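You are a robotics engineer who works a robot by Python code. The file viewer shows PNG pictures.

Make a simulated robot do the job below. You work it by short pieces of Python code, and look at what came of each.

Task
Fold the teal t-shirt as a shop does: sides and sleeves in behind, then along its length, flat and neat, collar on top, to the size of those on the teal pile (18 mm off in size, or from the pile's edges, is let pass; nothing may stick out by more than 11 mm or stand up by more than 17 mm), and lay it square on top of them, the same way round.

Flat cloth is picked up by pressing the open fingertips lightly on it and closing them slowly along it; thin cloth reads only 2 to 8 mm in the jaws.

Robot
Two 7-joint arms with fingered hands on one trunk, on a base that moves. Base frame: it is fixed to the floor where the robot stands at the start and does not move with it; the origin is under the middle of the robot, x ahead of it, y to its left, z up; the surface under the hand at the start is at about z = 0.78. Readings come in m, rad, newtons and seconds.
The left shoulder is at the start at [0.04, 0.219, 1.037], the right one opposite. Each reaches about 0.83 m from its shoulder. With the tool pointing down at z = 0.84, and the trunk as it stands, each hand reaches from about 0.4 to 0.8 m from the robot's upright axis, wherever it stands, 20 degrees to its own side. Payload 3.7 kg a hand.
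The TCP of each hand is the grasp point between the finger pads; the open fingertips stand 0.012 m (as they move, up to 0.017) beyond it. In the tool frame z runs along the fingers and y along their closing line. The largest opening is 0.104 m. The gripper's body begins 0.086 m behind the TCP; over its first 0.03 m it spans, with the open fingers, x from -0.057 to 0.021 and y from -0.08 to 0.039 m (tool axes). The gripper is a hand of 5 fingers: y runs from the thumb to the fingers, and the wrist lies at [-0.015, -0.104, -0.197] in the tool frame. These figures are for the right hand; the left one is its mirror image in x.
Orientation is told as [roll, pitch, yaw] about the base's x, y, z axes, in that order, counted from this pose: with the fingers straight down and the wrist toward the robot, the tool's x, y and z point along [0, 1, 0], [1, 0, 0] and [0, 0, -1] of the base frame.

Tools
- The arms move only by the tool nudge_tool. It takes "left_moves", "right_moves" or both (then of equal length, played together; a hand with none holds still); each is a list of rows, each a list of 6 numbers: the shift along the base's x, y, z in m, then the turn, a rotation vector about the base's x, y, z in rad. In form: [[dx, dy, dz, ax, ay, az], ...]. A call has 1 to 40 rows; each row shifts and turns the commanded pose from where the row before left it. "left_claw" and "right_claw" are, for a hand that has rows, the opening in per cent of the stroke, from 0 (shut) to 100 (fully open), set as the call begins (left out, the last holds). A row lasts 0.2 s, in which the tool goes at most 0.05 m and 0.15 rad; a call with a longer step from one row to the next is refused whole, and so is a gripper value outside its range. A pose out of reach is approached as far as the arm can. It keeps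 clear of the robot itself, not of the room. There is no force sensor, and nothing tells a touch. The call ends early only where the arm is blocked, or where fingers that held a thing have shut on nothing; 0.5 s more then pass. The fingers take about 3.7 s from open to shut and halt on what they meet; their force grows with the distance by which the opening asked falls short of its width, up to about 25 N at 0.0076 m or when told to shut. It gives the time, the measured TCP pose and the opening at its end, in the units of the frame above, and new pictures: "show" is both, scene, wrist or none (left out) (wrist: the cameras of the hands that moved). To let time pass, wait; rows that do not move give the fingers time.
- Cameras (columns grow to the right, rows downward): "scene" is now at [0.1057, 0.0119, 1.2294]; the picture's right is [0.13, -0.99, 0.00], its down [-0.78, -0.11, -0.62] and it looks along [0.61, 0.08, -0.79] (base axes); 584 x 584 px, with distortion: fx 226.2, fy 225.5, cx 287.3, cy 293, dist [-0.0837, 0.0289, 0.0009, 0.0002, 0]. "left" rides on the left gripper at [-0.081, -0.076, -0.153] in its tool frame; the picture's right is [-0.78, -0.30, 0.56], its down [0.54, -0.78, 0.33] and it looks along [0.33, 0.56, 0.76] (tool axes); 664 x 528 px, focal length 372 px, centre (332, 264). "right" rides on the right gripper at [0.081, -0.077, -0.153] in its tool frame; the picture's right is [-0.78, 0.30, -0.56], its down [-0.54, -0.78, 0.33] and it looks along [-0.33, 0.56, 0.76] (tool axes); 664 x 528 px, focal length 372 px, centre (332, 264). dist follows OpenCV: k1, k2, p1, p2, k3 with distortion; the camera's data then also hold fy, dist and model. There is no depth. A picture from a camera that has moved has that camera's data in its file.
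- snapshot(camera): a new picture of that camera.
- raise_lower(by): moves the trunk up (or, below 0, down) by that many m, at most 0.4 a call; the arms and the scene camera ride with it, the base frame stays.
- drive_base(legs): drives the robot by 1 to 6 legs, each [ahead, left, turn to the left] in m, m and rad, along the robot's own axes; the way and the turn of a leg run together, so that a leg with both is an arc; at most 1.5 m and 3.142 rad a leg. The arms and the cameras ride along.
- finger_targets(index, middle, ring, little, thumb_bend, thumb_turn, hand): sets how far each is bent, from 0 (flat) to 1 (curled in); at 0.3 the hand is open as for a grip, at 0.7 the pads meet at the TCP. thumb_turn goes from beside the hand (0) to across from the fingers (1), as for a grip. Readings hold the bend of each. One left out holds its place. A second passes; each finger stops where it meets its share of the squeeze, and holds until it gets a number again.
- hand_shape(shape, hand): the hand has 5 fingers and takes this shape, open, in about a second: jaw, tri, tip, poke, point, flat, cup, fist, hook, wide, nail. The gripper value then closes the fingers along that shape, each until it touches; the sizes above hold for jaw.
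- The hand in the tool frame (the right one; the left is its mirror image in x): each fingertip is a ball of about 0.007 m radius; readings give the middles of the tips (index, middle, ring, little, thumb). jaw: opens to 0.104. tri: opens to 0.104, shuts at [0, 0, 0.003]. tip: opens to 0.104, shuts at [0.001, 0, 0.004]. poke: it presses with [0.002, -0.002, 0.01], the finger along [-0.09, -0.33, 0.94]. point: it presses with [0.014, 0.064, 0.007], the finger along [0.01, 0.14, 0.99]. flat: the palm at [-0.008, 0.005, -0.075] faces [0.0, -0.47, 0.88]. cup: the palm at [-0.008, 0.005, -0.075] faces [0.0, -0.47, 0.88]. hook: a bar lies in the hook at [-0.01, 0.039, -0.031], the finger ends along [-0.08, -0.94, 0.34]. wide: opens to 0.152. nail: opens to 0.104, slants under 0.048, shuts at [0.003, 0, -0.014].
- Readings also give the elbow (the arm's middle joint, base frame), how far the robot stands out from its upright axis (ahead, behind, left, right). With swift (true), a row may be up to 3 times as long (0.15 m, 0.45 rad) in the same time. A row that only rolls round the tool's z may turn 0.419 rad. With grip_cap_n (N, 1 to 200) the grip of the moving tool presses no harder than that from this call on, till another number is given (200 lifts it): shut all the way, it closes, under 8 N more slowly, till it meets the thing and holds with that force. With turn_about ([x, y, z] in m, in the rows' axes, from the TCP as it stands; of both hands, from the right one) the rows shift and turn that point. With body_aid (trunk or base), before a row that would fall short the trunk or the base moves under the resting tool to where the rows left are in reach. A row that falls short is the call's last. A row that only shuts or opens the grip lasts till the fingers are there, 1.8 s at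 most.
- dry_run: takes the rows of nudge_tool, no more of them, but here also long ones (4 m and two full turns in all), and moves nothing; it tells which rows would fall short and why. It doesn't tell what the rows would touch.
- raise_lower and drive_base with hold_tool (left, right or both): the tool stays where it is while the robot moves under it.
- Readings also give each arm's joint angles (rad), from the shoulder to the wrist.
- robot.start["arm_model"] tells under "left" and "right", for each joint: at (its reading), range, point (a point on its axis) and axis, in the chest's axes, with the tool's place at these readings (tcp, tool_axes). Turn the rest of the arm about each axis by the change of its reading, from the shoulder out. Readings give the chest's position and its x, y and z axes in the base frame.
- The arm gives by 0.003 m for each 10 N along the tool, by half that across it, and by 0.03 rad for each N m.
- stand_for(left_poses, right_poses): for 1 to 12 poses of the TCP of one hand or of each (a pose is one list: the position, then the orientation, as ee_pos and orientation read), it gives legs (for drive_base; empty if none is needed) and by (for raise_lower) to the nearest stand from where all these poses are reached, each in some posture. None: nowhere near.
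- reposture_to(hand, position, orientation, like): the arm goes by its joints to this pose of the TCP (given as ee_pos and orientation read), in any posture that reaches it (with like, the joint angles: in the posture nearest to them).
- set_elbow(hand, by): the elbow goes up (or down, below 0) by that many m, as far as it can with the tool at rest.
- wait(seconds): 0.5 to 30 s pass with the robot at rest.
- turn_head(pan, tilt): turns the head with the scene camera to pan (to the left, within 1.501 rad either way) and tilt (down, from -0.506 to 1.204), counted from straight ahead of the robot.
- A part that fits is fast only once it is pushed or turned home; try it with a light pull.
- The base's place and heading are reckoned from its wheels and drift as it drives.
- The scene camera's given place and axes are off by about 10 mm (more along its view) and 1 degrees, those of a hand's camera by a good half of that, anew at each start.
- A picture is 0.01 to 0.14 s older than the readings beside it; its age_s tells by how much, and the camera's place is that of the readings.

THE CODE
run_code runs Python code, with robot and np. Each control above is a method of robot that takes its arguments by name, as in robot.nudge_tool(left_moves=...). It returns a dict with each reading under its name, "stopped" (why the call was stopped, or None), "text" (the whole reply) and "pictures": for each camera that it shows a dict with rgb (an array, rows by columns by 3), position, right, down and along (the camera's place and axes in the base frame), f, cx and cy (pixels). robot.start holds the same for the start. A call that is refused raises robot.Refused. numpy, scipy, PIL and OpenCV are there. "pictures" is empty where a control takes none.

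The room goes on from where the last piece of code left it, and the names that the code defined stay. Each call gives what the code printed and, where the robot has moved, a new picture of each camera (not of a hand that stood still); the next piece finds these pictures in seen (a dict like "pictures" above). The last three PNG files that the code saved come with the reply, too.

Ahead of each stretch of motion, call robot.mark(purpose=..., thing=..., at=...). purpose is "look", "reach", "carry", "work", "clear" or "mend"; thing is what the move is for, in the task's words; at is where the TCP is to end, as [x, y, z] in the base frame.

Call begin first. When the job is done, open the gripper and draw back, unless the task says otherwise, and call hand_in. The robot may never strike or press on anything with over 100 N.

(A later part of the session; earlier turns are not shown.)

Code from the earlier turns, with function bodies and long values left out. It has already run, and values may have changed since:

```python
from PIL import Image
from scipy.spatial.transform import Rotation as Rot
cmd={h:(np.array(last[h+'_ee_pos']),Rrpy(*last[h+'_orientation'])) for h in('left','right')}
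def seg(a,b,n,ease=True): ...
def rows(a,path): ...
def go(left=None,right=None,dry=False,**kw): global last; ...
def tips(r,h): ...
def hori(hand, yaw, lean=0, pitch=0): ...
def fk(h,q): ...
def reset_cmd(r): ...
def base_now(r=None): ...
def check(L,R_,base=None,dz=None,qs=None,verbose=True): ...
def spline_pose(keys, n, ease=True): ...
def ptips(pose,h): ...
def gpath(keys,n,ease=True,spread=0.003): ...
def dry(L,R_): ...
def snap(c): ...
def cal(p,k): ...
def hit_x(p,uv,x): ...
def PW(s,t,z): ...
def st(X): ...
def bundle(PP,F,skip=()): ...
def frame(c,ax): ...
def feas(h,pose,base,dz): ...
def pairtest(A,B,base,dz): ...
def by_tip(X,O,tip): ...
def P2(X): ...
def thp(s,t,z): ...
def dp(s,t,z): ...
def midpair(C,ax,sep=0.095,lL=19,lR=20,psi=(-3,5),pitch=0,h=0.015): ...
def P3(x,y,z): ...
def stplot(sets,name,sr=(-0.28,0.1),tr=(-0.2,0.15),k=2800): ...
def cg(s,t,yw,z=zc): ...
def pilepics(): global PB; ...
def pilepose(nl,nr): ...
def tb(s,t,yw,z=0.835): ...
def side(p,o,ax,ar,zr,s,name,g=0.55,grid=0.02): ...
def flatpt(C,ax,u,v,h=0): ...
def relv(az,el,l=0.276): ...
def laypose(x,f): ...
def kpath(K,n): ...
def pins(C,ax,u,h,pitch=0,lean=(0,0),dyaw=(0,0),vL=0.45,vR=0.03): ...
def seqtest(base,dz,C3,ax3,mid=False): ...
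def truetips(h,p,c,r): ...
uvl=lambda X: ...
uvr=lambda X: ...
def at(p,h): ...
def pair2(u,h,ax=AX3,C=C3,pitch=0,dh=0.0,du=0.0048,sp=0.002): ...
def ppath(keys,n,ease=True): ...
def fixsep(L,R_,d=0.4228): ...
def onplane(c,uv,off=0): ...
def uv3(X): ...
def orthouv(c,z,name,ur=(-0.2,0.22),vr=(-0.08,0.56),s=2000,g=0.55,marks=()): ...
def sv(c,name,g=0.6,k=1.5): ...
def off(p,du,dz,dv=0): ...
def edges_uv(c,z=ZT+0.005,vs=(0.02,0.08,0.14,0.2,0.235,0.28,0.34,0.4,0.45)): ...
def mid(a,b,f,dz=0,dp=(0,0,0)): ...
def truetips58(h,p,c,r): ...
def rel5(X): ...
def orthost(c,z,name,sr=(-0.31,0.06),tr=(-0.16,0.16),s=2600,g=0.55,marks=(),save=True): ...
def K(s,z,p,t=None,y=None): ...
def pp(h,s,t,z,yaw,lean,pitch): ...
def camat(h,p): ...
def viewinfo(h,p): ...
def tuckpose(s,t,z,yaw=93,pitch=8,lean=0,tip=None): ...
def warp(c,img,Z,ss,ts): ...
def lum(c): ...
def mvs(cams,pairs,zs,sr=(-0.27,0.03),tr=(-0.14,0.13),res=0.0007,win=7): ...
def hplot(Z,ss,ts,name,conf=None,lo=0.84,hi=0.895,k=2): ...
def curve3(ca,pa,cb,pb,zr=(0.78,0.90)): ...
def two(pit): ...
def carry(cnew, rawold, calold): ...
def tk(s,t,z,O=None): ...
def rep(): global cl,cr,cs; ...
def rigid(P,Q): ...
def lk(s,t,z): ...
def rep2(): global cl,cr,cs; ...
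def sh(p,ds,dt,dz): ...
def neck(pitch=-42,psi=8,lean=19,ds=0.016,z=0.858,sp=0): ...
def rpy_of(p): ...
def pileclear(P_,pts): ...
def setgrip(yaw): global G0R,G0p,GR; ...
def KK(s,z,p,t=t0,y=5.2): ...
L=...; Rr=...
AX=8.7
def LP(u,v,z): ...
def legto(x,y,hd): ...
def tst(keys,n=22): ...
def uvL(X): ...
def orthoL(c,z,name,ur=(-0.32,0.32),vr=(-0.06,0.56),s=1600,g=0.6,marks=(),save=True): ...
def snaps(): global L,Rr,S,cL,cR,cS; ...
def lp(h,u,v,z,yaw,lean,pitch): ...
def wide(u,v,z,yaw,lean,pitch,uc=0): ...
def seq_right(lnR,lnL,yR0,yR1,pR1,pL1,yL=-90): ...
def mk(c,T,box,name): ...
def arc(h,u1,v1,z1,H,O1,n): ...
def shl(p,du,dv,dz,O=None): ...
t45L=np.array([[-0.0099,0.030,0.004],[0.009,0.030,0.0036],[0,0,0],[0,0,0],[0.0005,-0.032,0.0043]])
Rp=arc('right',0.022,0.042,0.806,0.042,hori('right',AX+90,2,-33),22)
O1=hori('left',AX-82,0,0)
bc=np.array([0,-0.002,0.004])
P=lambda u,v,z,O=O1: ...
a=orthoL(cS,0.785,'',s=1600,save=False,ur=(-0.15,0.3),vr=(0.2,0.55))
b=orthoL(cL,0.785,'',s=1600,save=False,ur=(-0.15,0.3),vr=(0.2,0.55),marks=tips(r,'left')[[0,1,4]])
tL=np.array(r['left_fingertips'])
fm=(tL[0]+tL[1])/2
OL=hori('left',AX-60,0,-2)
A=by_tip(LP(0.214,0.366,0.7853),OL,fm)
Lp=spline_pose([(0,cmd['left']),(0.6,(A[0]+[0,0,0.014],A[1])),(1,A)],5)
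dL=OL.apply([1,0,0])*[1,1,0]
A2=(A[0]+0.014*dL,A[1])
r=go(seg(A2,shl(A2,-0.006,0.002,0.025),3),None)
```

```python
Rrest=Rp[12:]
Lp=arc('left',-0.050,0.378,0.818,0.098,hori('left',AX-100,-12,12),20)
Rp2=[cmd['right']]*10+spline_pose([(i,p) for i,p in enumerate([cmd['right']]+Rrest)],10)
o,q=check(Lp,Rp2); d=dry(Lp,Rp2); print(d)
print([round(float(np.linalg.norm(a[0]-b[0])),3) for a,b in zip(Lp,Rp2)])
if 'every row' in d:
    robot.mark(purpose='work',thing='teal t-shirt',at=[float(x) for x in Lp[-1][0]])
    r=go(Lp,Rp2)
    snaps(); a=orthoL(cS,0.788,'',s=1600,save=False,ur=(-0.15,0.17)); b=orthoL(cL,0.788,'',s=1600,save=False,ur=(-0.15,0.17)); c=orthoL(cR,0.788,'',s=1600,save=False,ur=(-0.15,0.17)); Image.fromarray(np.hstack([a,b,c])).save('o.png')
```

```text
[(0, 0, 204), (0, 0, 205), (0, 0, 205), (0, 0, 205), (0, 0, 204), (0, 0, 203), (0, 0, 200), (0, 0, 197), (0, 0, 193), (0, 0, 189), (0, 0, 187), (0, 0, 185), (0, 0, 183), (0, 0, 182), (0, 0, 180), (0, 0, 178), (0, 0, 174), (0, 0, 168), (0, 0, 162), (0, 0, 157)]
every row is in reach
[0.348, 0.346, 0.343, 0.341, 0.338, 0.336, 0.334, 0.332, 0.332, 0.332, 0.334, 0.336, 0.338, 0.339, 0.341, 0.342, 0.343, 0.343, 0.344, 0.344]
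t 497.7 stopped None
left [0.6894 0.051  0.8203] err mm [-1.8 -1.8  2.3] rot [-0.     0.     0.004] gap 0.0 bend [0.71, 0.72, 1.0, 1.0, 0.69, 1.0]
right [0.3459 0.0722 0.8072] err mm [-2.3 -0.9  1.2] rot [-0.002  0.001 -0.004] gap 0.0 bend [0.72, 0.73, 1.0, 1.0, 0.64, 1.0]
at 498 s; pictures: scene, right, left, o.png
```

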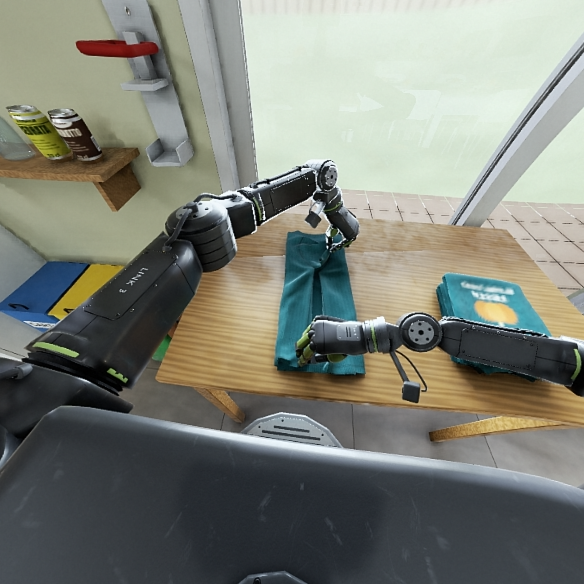

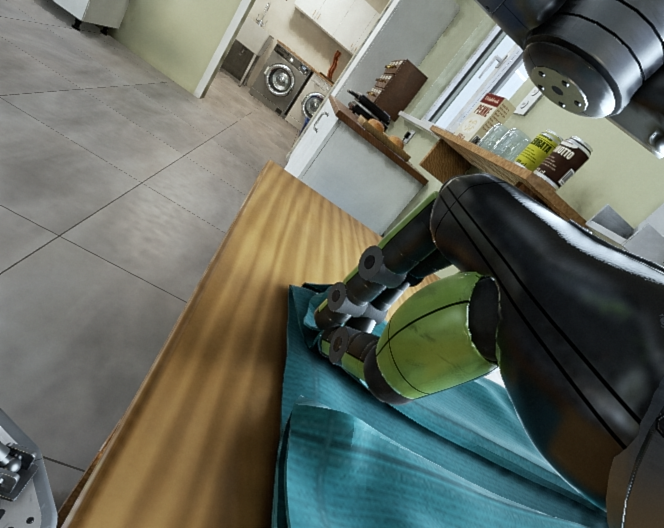

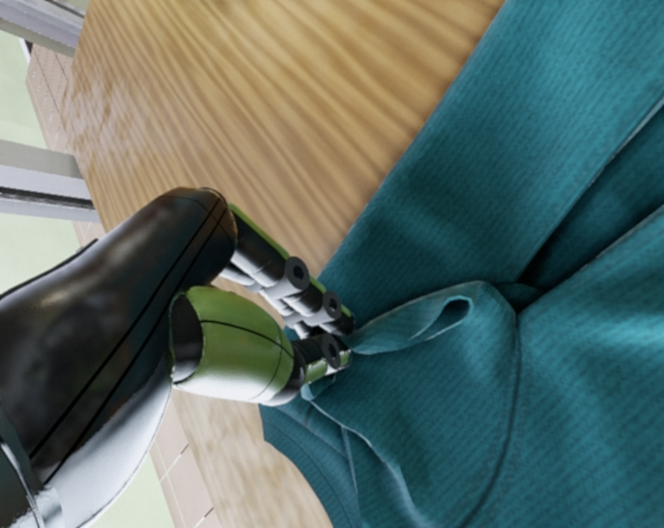

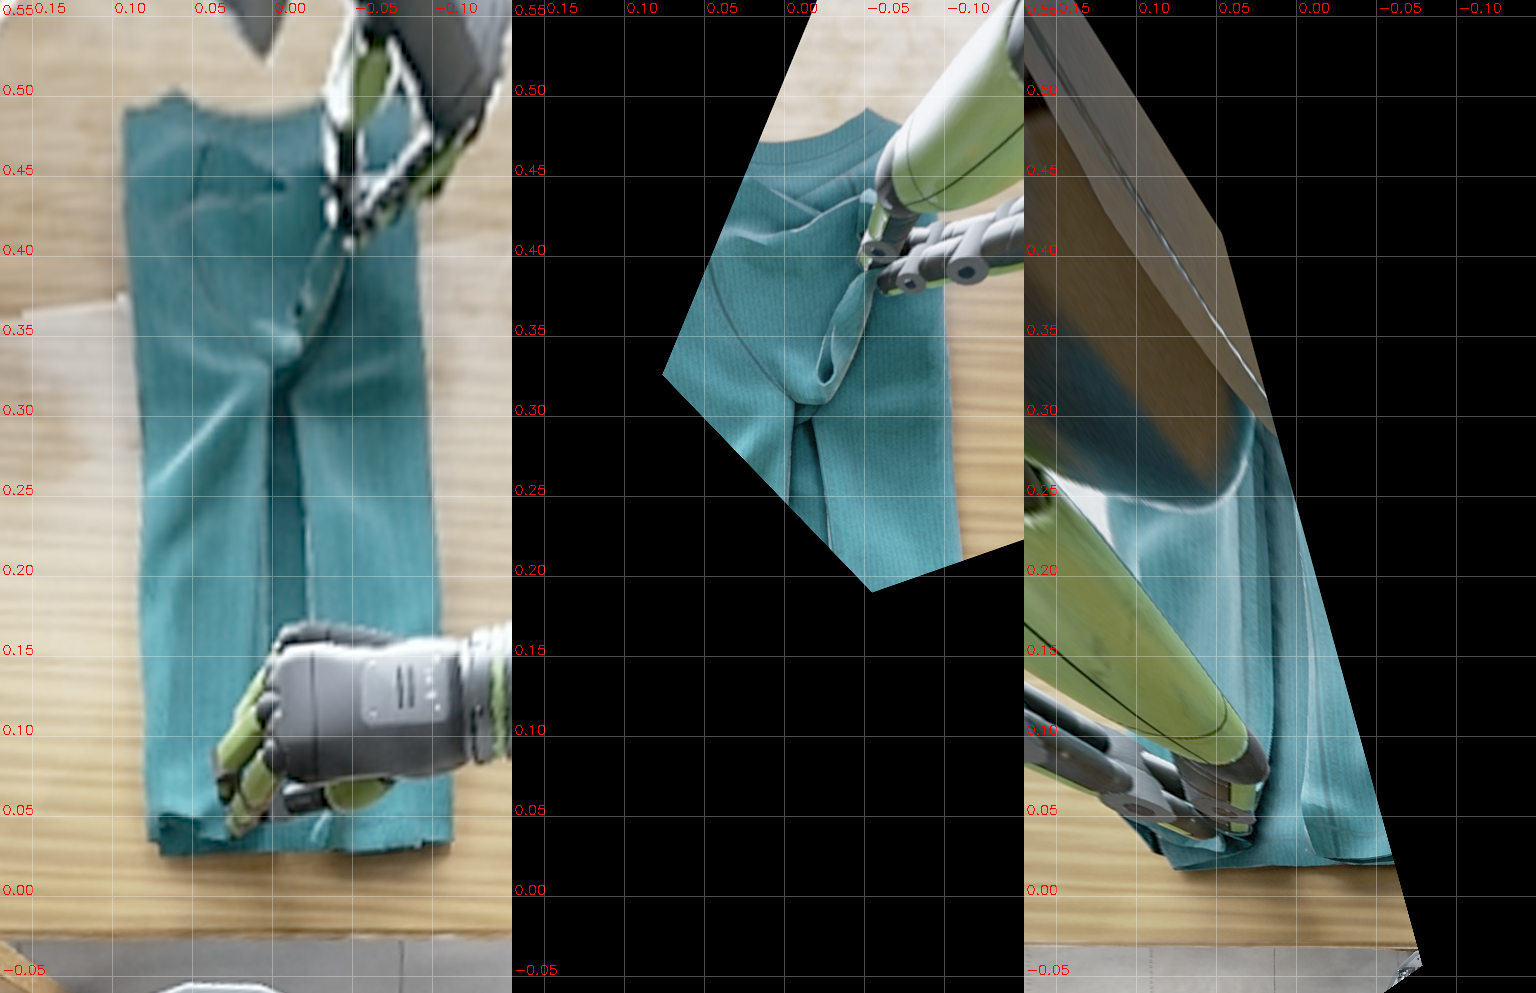

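```python
A=shl(cmd['left'],0.004,0,-0.002,hori('left',AX-100,-13,16)); B=shl(cmd['right'],-0.004,-0.004,0.0,hori('right',AX+90,2,-35))
r=go(seg(cmd['left'],A,2),seg(cmd['right'],B,2))
Rp=spline_pose([(0,B),(0.3,shl(B,-0.003,0,0.004)),(0.65,shl(B,-0.030,0,0.012)),(1,shl(B,-0.03,0.01,0.055,hori('right',AX+80,2,-15)))],10,False)
Lp=spline_pose([(0,A),(0.3,shl(A,-0.005,0,0.001)),(0.7,shl(A,-0.045,-0.008,0.003,hori('left',AX-98,-15,10))),(1,shl(A,-0.03,-0.01,0.06,hori('left',AX-90,-15,0)))],10,False)
d=dry(Lp,Rp); print(d)
if 'every row' in d:
    robot.mark(purpose='clear',thing='teal t-shirt',at=[float(x) for x in Lp[-1][0]])
    r=go(Lp,Rp,left_claw=30,right_claw=30)
    snaps(); a=orthoL(cS,0.788,'',s=1600,save=False,ur=(-0.15,0.17)); b=orthoL(cL,0.788,'',s=1600,save=False,ur=(-0.15,0.17)); c=orthoL(cR,0.788,'',s=1600,save=False,ur=(-0.15,0.17)); Image.fromarray(np.hstack([a,b,c])).save('o.png'); sv(Rr,'r.png'); sv(L,'l.png')
```

```text
t 502.2 stopped None
left [0.689  0.0546 0.8186] err mm [-1.6 -2.1  2.6] rot [-0.003 -0.003 -0.001] gap 0.0 bend [0.71, 0.72, 1.0, 1.0, 0.69, 1.0]
right [0.3426 0.0676 0.8075] err mm [-2.2 -0.9  1.5] rot [-0.002  0.001 -0.004] gap 0.0 bend [0.72, 0.73, 1.0, 1.0, 0.64, 1.0]
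every row is in reach
Traceback (most recent call last):
  File "code265", line 8, in <module>
    r=go(Lp,Rp,left_claw=30,right_claw=30)
  File "code6", line 43, in go
    r=robot.nudge_tool(**a,**kw); last=r
Refused: row 10 steps farther than a row can; nothing moved
at 503 s; pictures: scene, right, left
```

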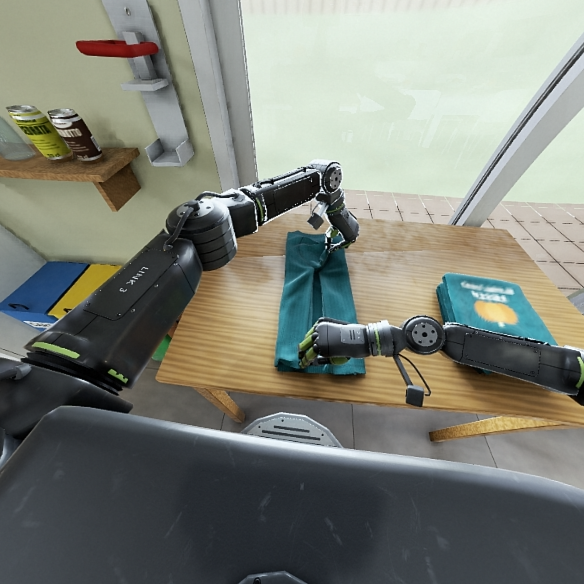

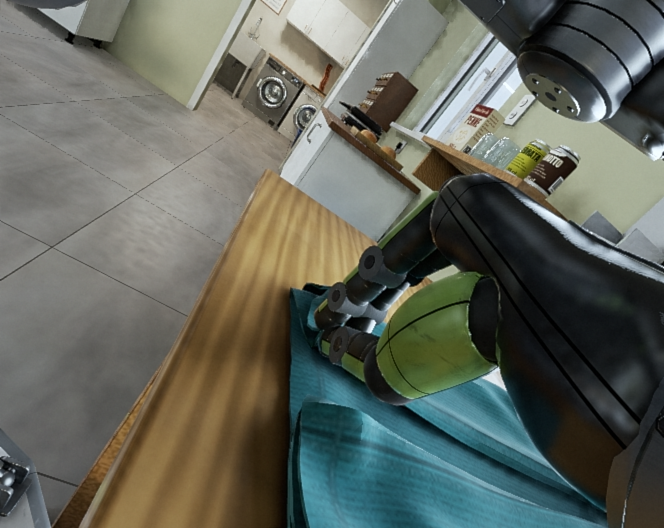

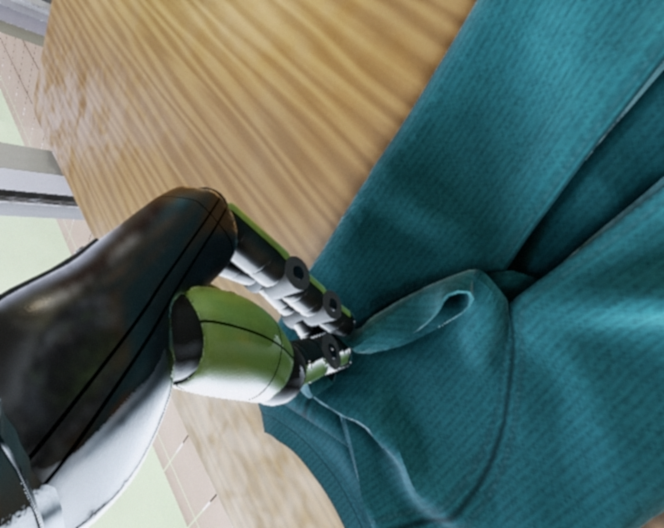

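```python
def mx(h,P_): a=np.array(rows(cmd[h],P_)); return round(float(np.linalg.norm(a[:,:3],axis=1).max()),4),round(float(np.linalg.norm(a[:,3:],axis=1).max()),3)
Rp=spline_pose([(0,B),(0.3,shl(B,-0.002,0,0.008,hori('right',AX+90,2,-31))),(0.65,shl(B,-0.022,0,0.018,hori('right',AX+88,2,-24))),(1,shl(B,-0.022,0.01,0.055,hori('right',AX+80,2,-13)))],11,False)
Lp=spline_pose([(0,A),(0.3,shl(A,-0.005,0,0.001)),(0.68,shl(A,-0.045,-0.008,0.003,hori('left',AX-98,-15,10))),(1,shl(A,-0.03,-0.01,0.06,hori('left',AX-90,-15,0)))],11,False)
print(mx('left',Lp),mx('right',Rp))
r=go(Lp,Rp,left_claw=30,right_claw=30)
def strip3(z=0.788,ur=(-0.15,0.17),vr=(-0.03,0.55),s=1700,name='o.png'):
    Image.fromarray(np.hstack([orthoL(c,z,'',s=s,save=False,ur=ur,vr=vr) for c in(cS,cL,cR)])).save(name)
snaps(); strip3(); sv(Rr,'r.png'); sv(L,'l.png')
```

```text
(0.0244, 0.079) (0.0131, 0.074)
t 508.3 stopped None
left [0.6834 0.0225 0.8789] err mm [-1.9 -3.   2.9] rot [-0.004 -0.001  0.002] gap 0.0324 bend [0.58, 0.58, 0.95, 0.96, 0.58, 1.0]
right [0.3567 0.0466 0.8621] err mm [-1.4 -1.7  1.1] rot [ 0.007 -0.004 -0.006] gap 0.0324 bend [0.58, 0.58, 0.95, 0.96, 0.57, 1.0]
at 508 s; pictures: scene, right, left, o.png, r.png, l.png
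```

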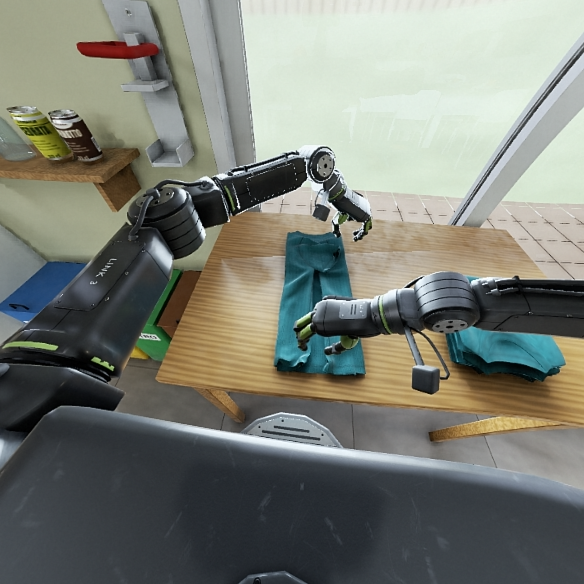

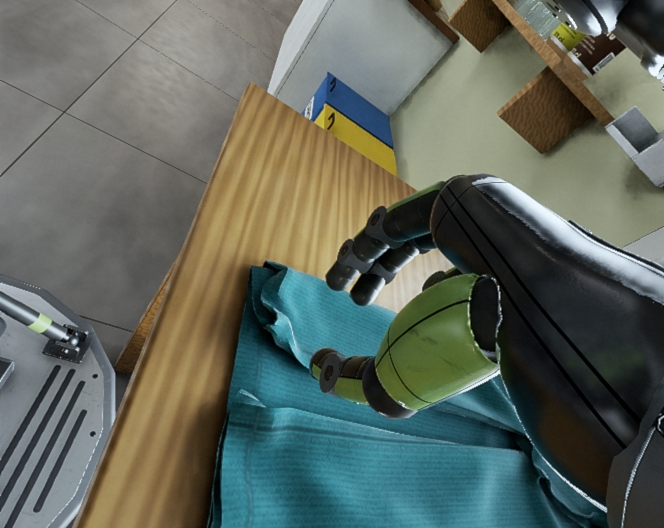

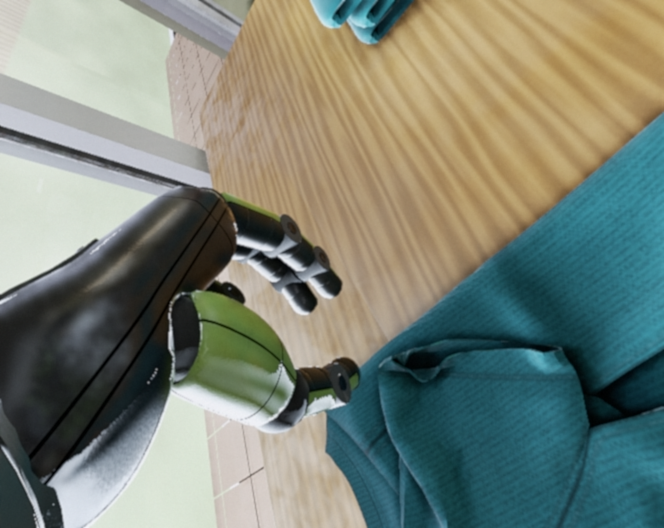

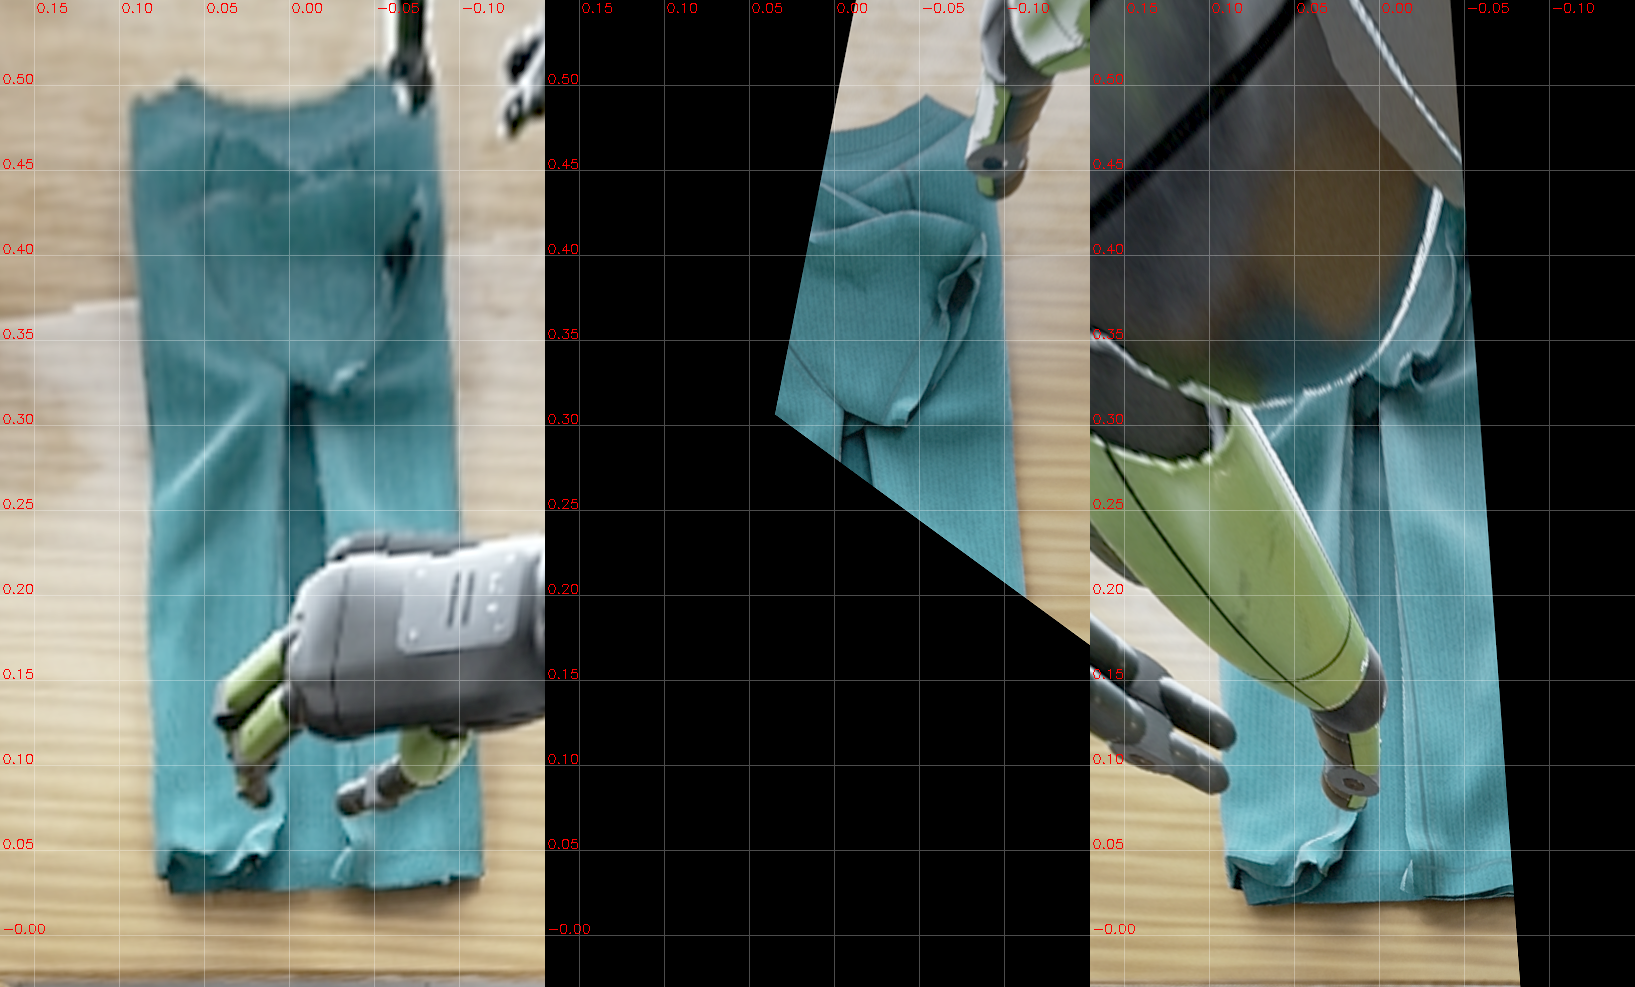

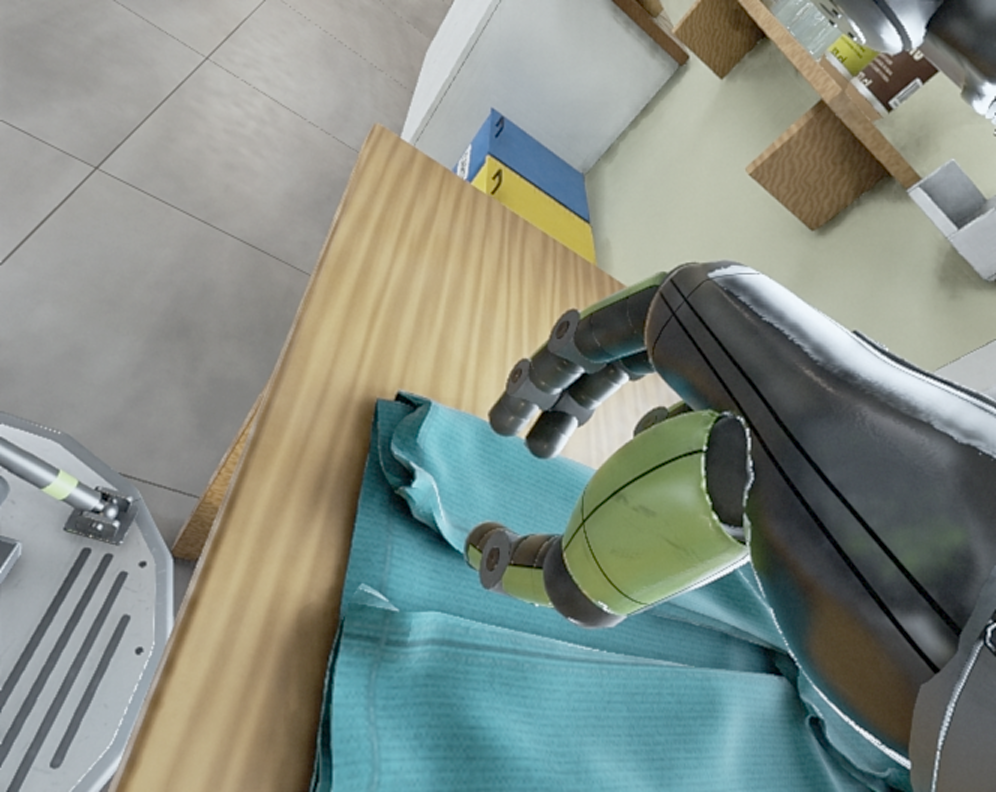

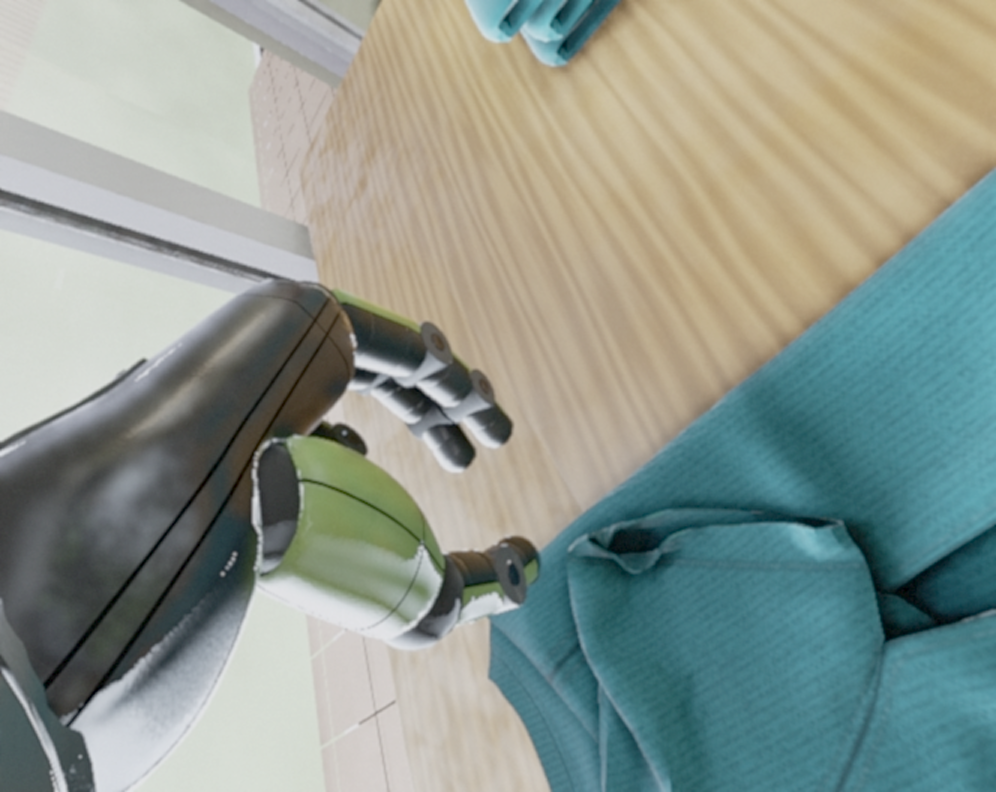

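```python
tL=np.array(r['left_fingertips']); tR=np.array(r['right_fingertips']); fm=(tL[0]+tL[1])/2
OL=hori('left',AX-92,-6,12); OR=hori('right',AX+84,0,0)
P=lambda u,v,z: by_tip(LP(u,v,z),OL,fm)
Q=lambda u,v,z: by_tip(LP(u,v,z),OR,(tR[0]+tR[1])/4+tR[4]/2)
Lk=[(0,cmd['left']),(0.3,P(-0.028,0.402,0.83)),(0.45,P(-0.032,0.402,0.803)),(0.55,P(-0.037,0.397,0.799)),(0.85,P(-0.058,0.374,0.798)),(1,P(-0.060,0.372,0.793))]
Rk=[(0,cmd['right']),(0.3,Q(0.038,0.088,0.82)),(0.45,Q(0.038,0.082,0.80)),(0.55,Q(0.037,0.07,0.798)),(0.85,Q(0.032,0.036,0.797)),(1,Q(0.031,0.032,0.792))]
Lp=spline_pose(Lk,16); Rp=spline_pose(Rk,16)
Lp+=seg(Lp[-1],P(-0.058,0.372,0.85),4); Rp+=seg(Rp[-1],Q(0.031,0.032,0.85),4)
print(mx('left',Lp),mx('right',Rp)); o,q=check(Lp,Rp,verbose=False); print(np.array(o).max(0),np.array(o).min(0)); d=dry(Lp,Rp); print(d)
if 'every row' in d:
    robot.mark(purpose='work',thing='teal t-shirt',at=[float(x) for x in Lp[15][0]])
    r=go(Lp,Rp)
    snaps(); strip3(); sv(Rr,'r.png'); sv(L,'l.png')
```

```text
(0.0196, 0.062) (0.0172, 0.057)
[  6   0 138] [  0   0 101]
every row is in reach
t 512.7 stopped None
left [0.6805 0.0614 0.8631] err mm [-2.7 -4.3  4.3] rot [-0.008 -0.003  0.001] gap 0.0324 bend [0.58, 0.58, 0.95, 0.96, 0.58, 1.0]
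right [0.3338 0.0805 0.8547] err mm [-3.1 -0.8  1.4] rot [0.004 0.003 0.001] gap 0.0328 bend [0.57, 0.58, 0.95, 0.96, 0.57, 1.0]
at 513 s; pictures: scene, right, left, o.png, r.png, l.png
```

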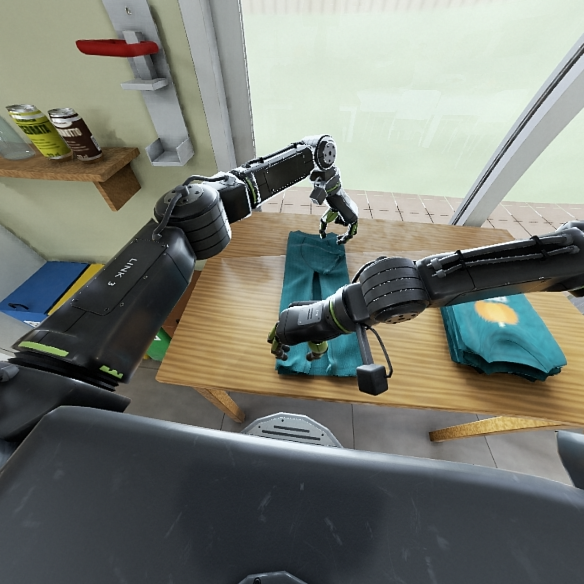

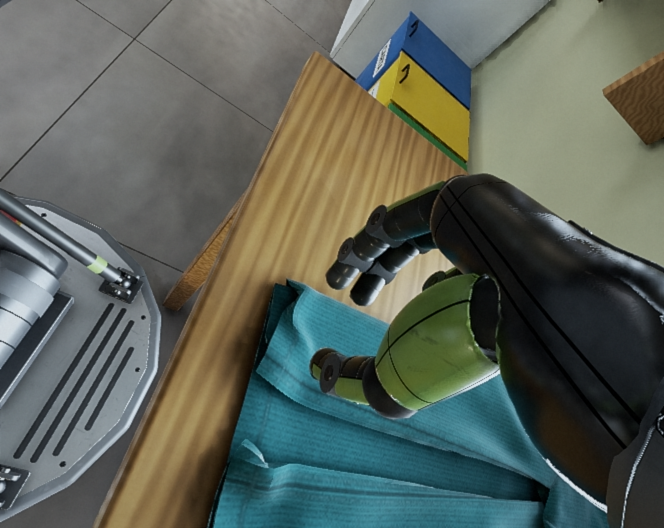

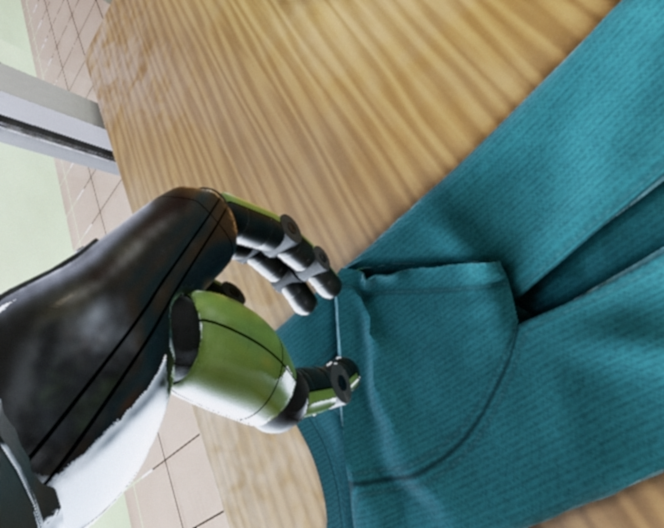

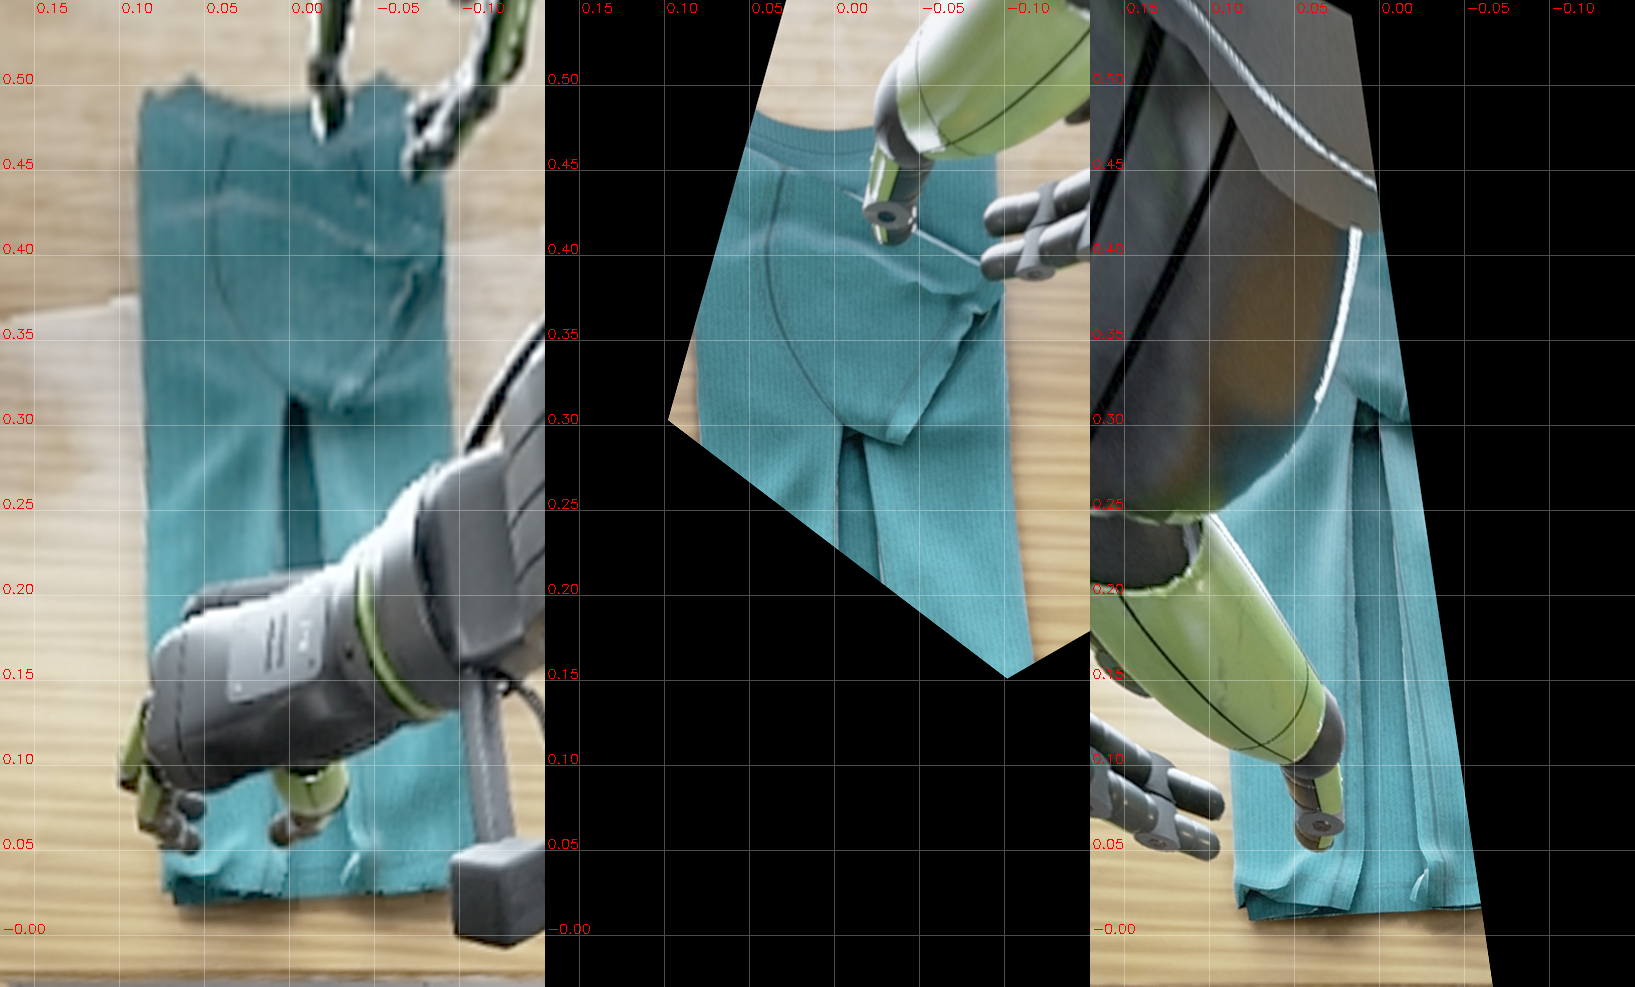

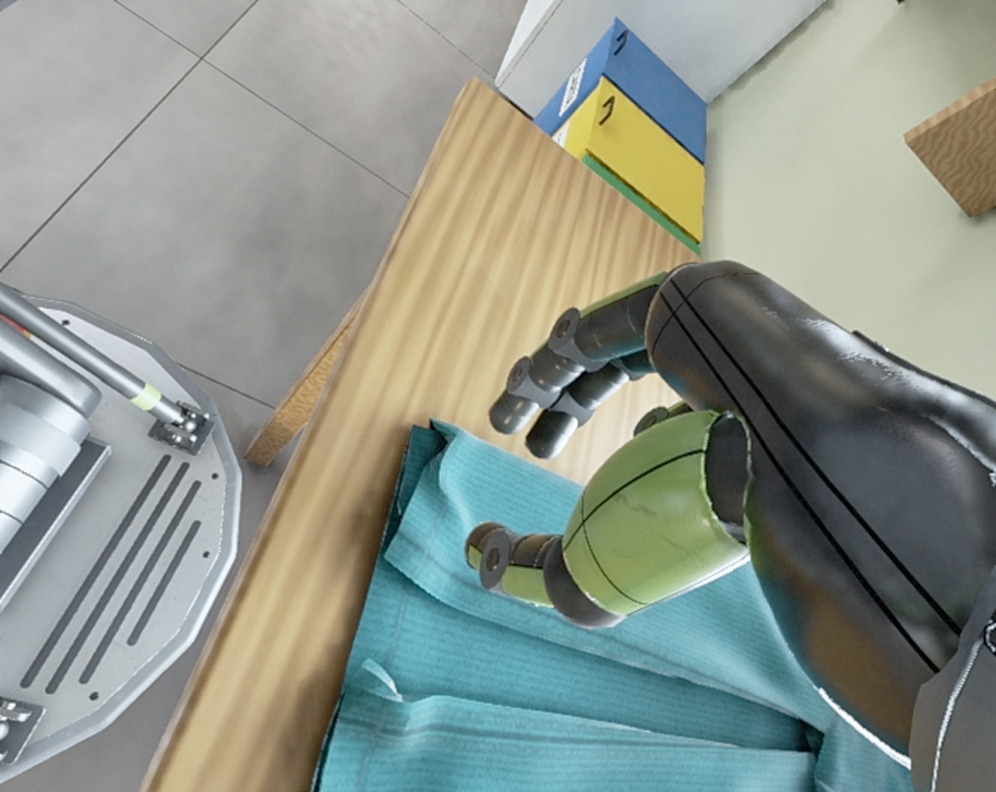

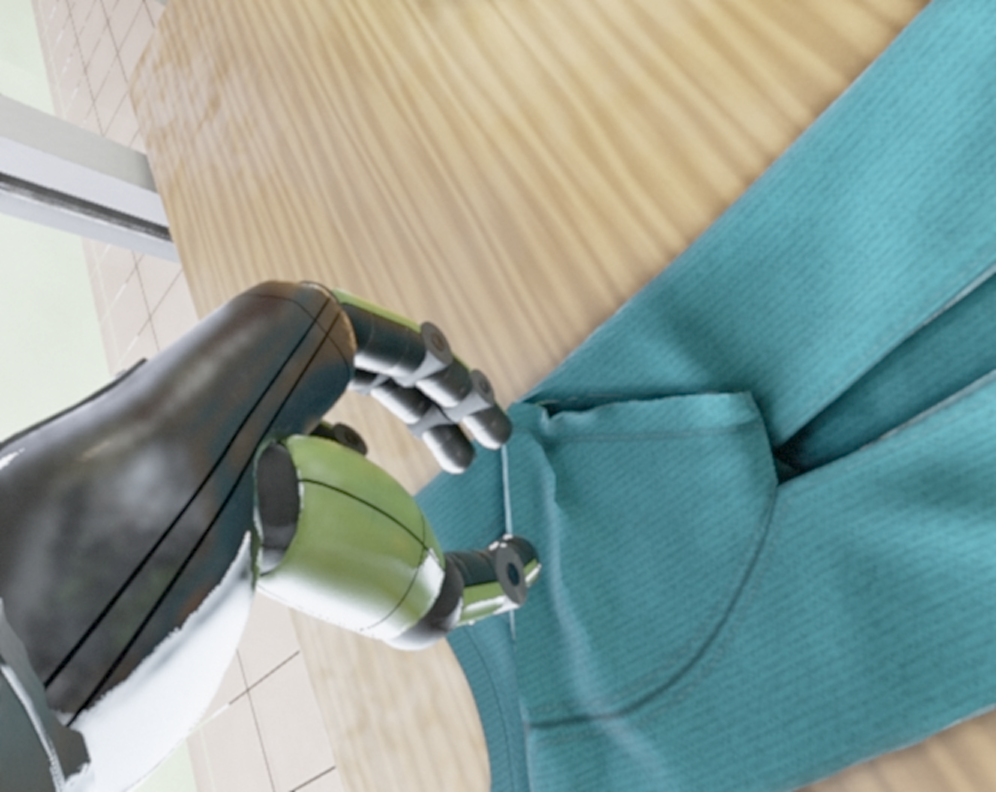

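```python
hemc=LP(-0.0185,0.019,0); neckc=LP(0.002,0.505,0)
H0=hemc[:2].copy(); AX=float(np.degrees(np.arctan2(*(neckc-hemc)[[1,0]]))); print(H0,AX,np.linalg.norm(neckc-hemc))
orthoL(cS,0.79,'o.png',s=1800,ur=(-0.15,0.15),vr=(-0.05,0.53))
def pr(u,v,z,pitch,psi=(-3,3),lean=(19,19),uc=0): return (lp('left',uc+u,v,z,psi[0],lean[0],pitch),lp('right',uc-u,v,z,psi[1],lean[1],pitch))
for b,dz_ in(((-0.10,-0.04,10),0.016),((-0.10,-0.04,10),0.06),((-0.13,-0.05,10),0.016)):
    print(b,dz_,[pairtest(*pr(0.05,v,z,p),b,dz_) for v,z,p in((0.0,0.793,-2),(0.05,0.88,-4),(0.15,0.96,0))])
for b,dz_ in(((0.10,0.0,11),0.016),((0.11,0.0,11),-0.04),((0.12,0.0,11),0.016)):
    print(b,dz_,[pairtest(*pr(0.05,v,z,p),b,dz_) for v,z,p in((0.35,0.96,0),(0.43,0.88,15),(0.455,0.815,25),(0.48,0.793,0),(0.48,0.793,8))])
```

```text
[0.33157971 0.02958682] 11.115365455940841 0.48643216382143145
(-0.1, -0.04, 10) 0.016 [(0, 0, 15), (0, 0, 16), (0, 0, 15)]
(-0.1, -0.04, 10) 0.06 [(0, 0, 15), (0, 0, 16), (0, 0, 15)]
(-0.13, -0.05, 10) 0.016 [(0, 0, 15), (0, 0, 16), (0, 0, 15)]
(0.1, 0.0, 11) 0.016 [(0, 0, 15), (0, 0, 10), (26, 23, 6), (0, 0, 15), (1, 0, 12)]
(0.11, 0.0, 11) -0.04 [(0, 0, 15), (0, 0, 10), (18, 16, 6), (0, 0, 15), (0, 0, 12)]
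(0.12, 0.0, 11) 0.016 [(0, 0, 15), (0, 0, 10), (11, 9, 6), (0, 0, 15), (0, 0, 12)]
at 513 s; pictures: o.png
```

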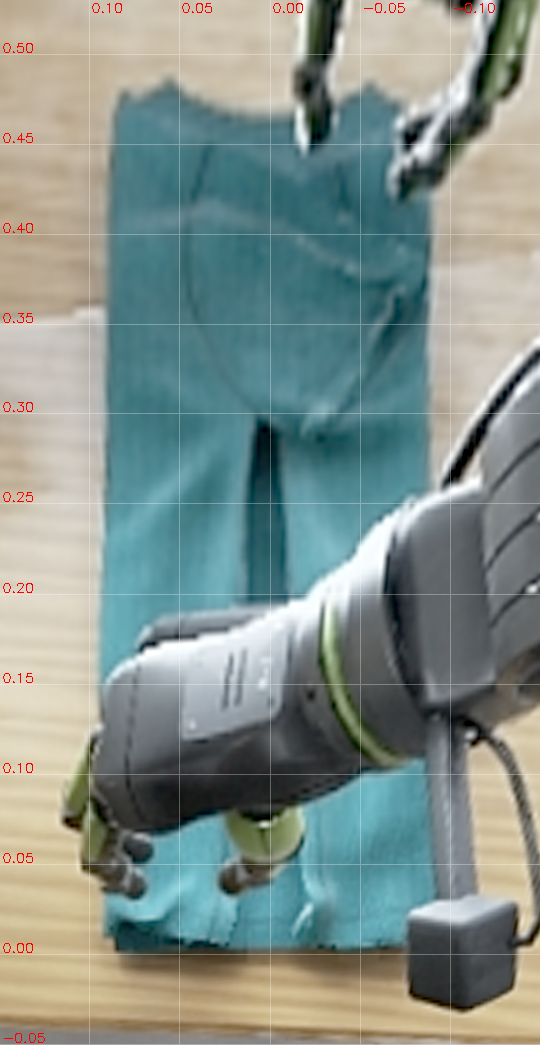

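```python
def carrypose(p,bfrom,bto):
    Rz=Rot.from_euler('z',bto[2]-bfrom[2],degrees=True); return (Rz.apply(p[0]-np.array([bfrom[0],bfrom[1],0]))+np.array([bto[0],bto[1],0]),Rz*p[1])
BT=(-0.13,-0.06,11.0); base,dz=base_now()
A,B=pr(0.058,-0.005,0.85,-2,psi=(-3,3))
A_,B_=carrypose(A,BT,base),carrypose(B,BT,base); print(uvL(A_[0]),uvL(B_[0]))
Lk=[(0,cmd['left']),(0.5,mid(cmd['left'],A_,0.5,dz=0.025,dp=(0,0.07,0))),(1,A_)]; Rk=[(0,cmd['right']),(0.5,mid(cmd['right'],B_,0.5,dz=0.025,dp=(0,-0.06,0))),(1,B_)]
Lp=spline_pose(Lk,17); Rp=spline_pose(Rk,17); print(mx('left',Lp),mx('right',Rp))
o,q=check(Lp,Rp); print(q); d=dry(Lp,Rp); print(d)
```

```text
[0.08426613 0.21873433] [-0.03139028  0.20981275]
(0.0204, 0.119) (0.0181, 0.108)
[(0, 0, 139), (0, 0, 155), (0, 0, 145), (0, 0, 139), (0, 0, 138), (0, 0, 142), (0, 0, 146), (0, 0, 148), (0, 0, 146), (0, 0, 145), (0, 0, 146), (0, 0, 139), (0, 0, 114), (0, 0, 89), (0, 0, 66), (0, 0, 47), (0, 0, 31)]
{'left': array([ 1.5756599 ,  0.76624115, -1.66843759,  2.14269589,  0.85999682,
       -1.09077158,  1.62862585]), 'right': array([ 1.63599626,  0.75986746, -1.73768348,  2.14061209,  0.86719287,
       -1.05119347,  1.65824612])}
every row is in reach
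at 513 s; pictures: scene
```

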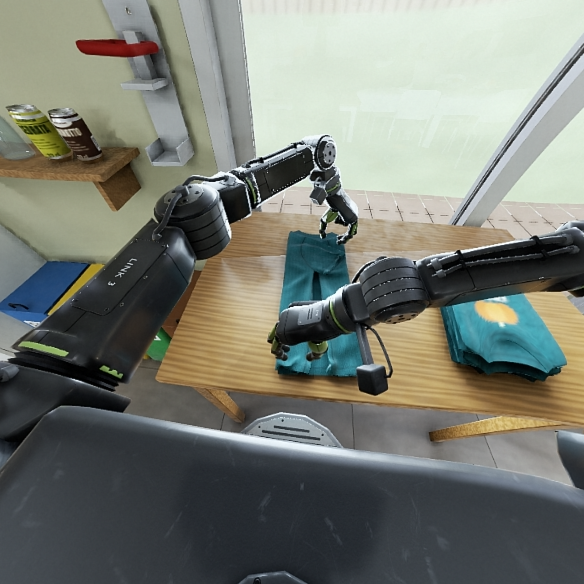

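```python
robot.mark(purpose='reach',thing='teal t-shirt hem',at=[float(x) for x in LP(0,0,0.80)])
r=go(Lp,Rp,left_claw=50,right_claw=50)
snaps(); V1=dict(scene=cS,left=cL,right=cR); sv(L,'l.png'); sv(Rr,'r.png')
lg=legto(*BT); print(lg)
r=robot.drive_base(legs=[lg]); last=r; reset_cmd(r); print(r['robot x, y, heading'],r['stopped'],uvL(cmd['left'][0]),uvL(cmd['right'][0]))
snaps(); strip3(z=0.788,vr=(-0.08,0.53),ur=(-0.15,0.15))
```

```text
t 517.2 stopped None
left [0.5267 0.1505 0.8541] err mm [-3.3 -3.9  4.1] rot [ 0.005 -0.004  0.004] gap 0.05 bend [0.5, 0.5, 0.95, 0.96, 0.53, 1.0]
right [0.5413 0.0385 0.8512] err mm [-2.2 -0.7  1.2] rot [ 0.     0.002 -0.002] gap 0.0516 bend [0.5, 0.5, 0.95, 0.96, 0.5, 1.0]
[-0.21758545288192413, -0.07048725251849215, 0.07698621771937623]
[-0.1291, -0.0659, 0.198] None [ 0.0538623  -0.00590666] [-0.06017291 -0.00385242]
at 520 s; pictures: scene, right, left, l.png, r.png, o.png
```

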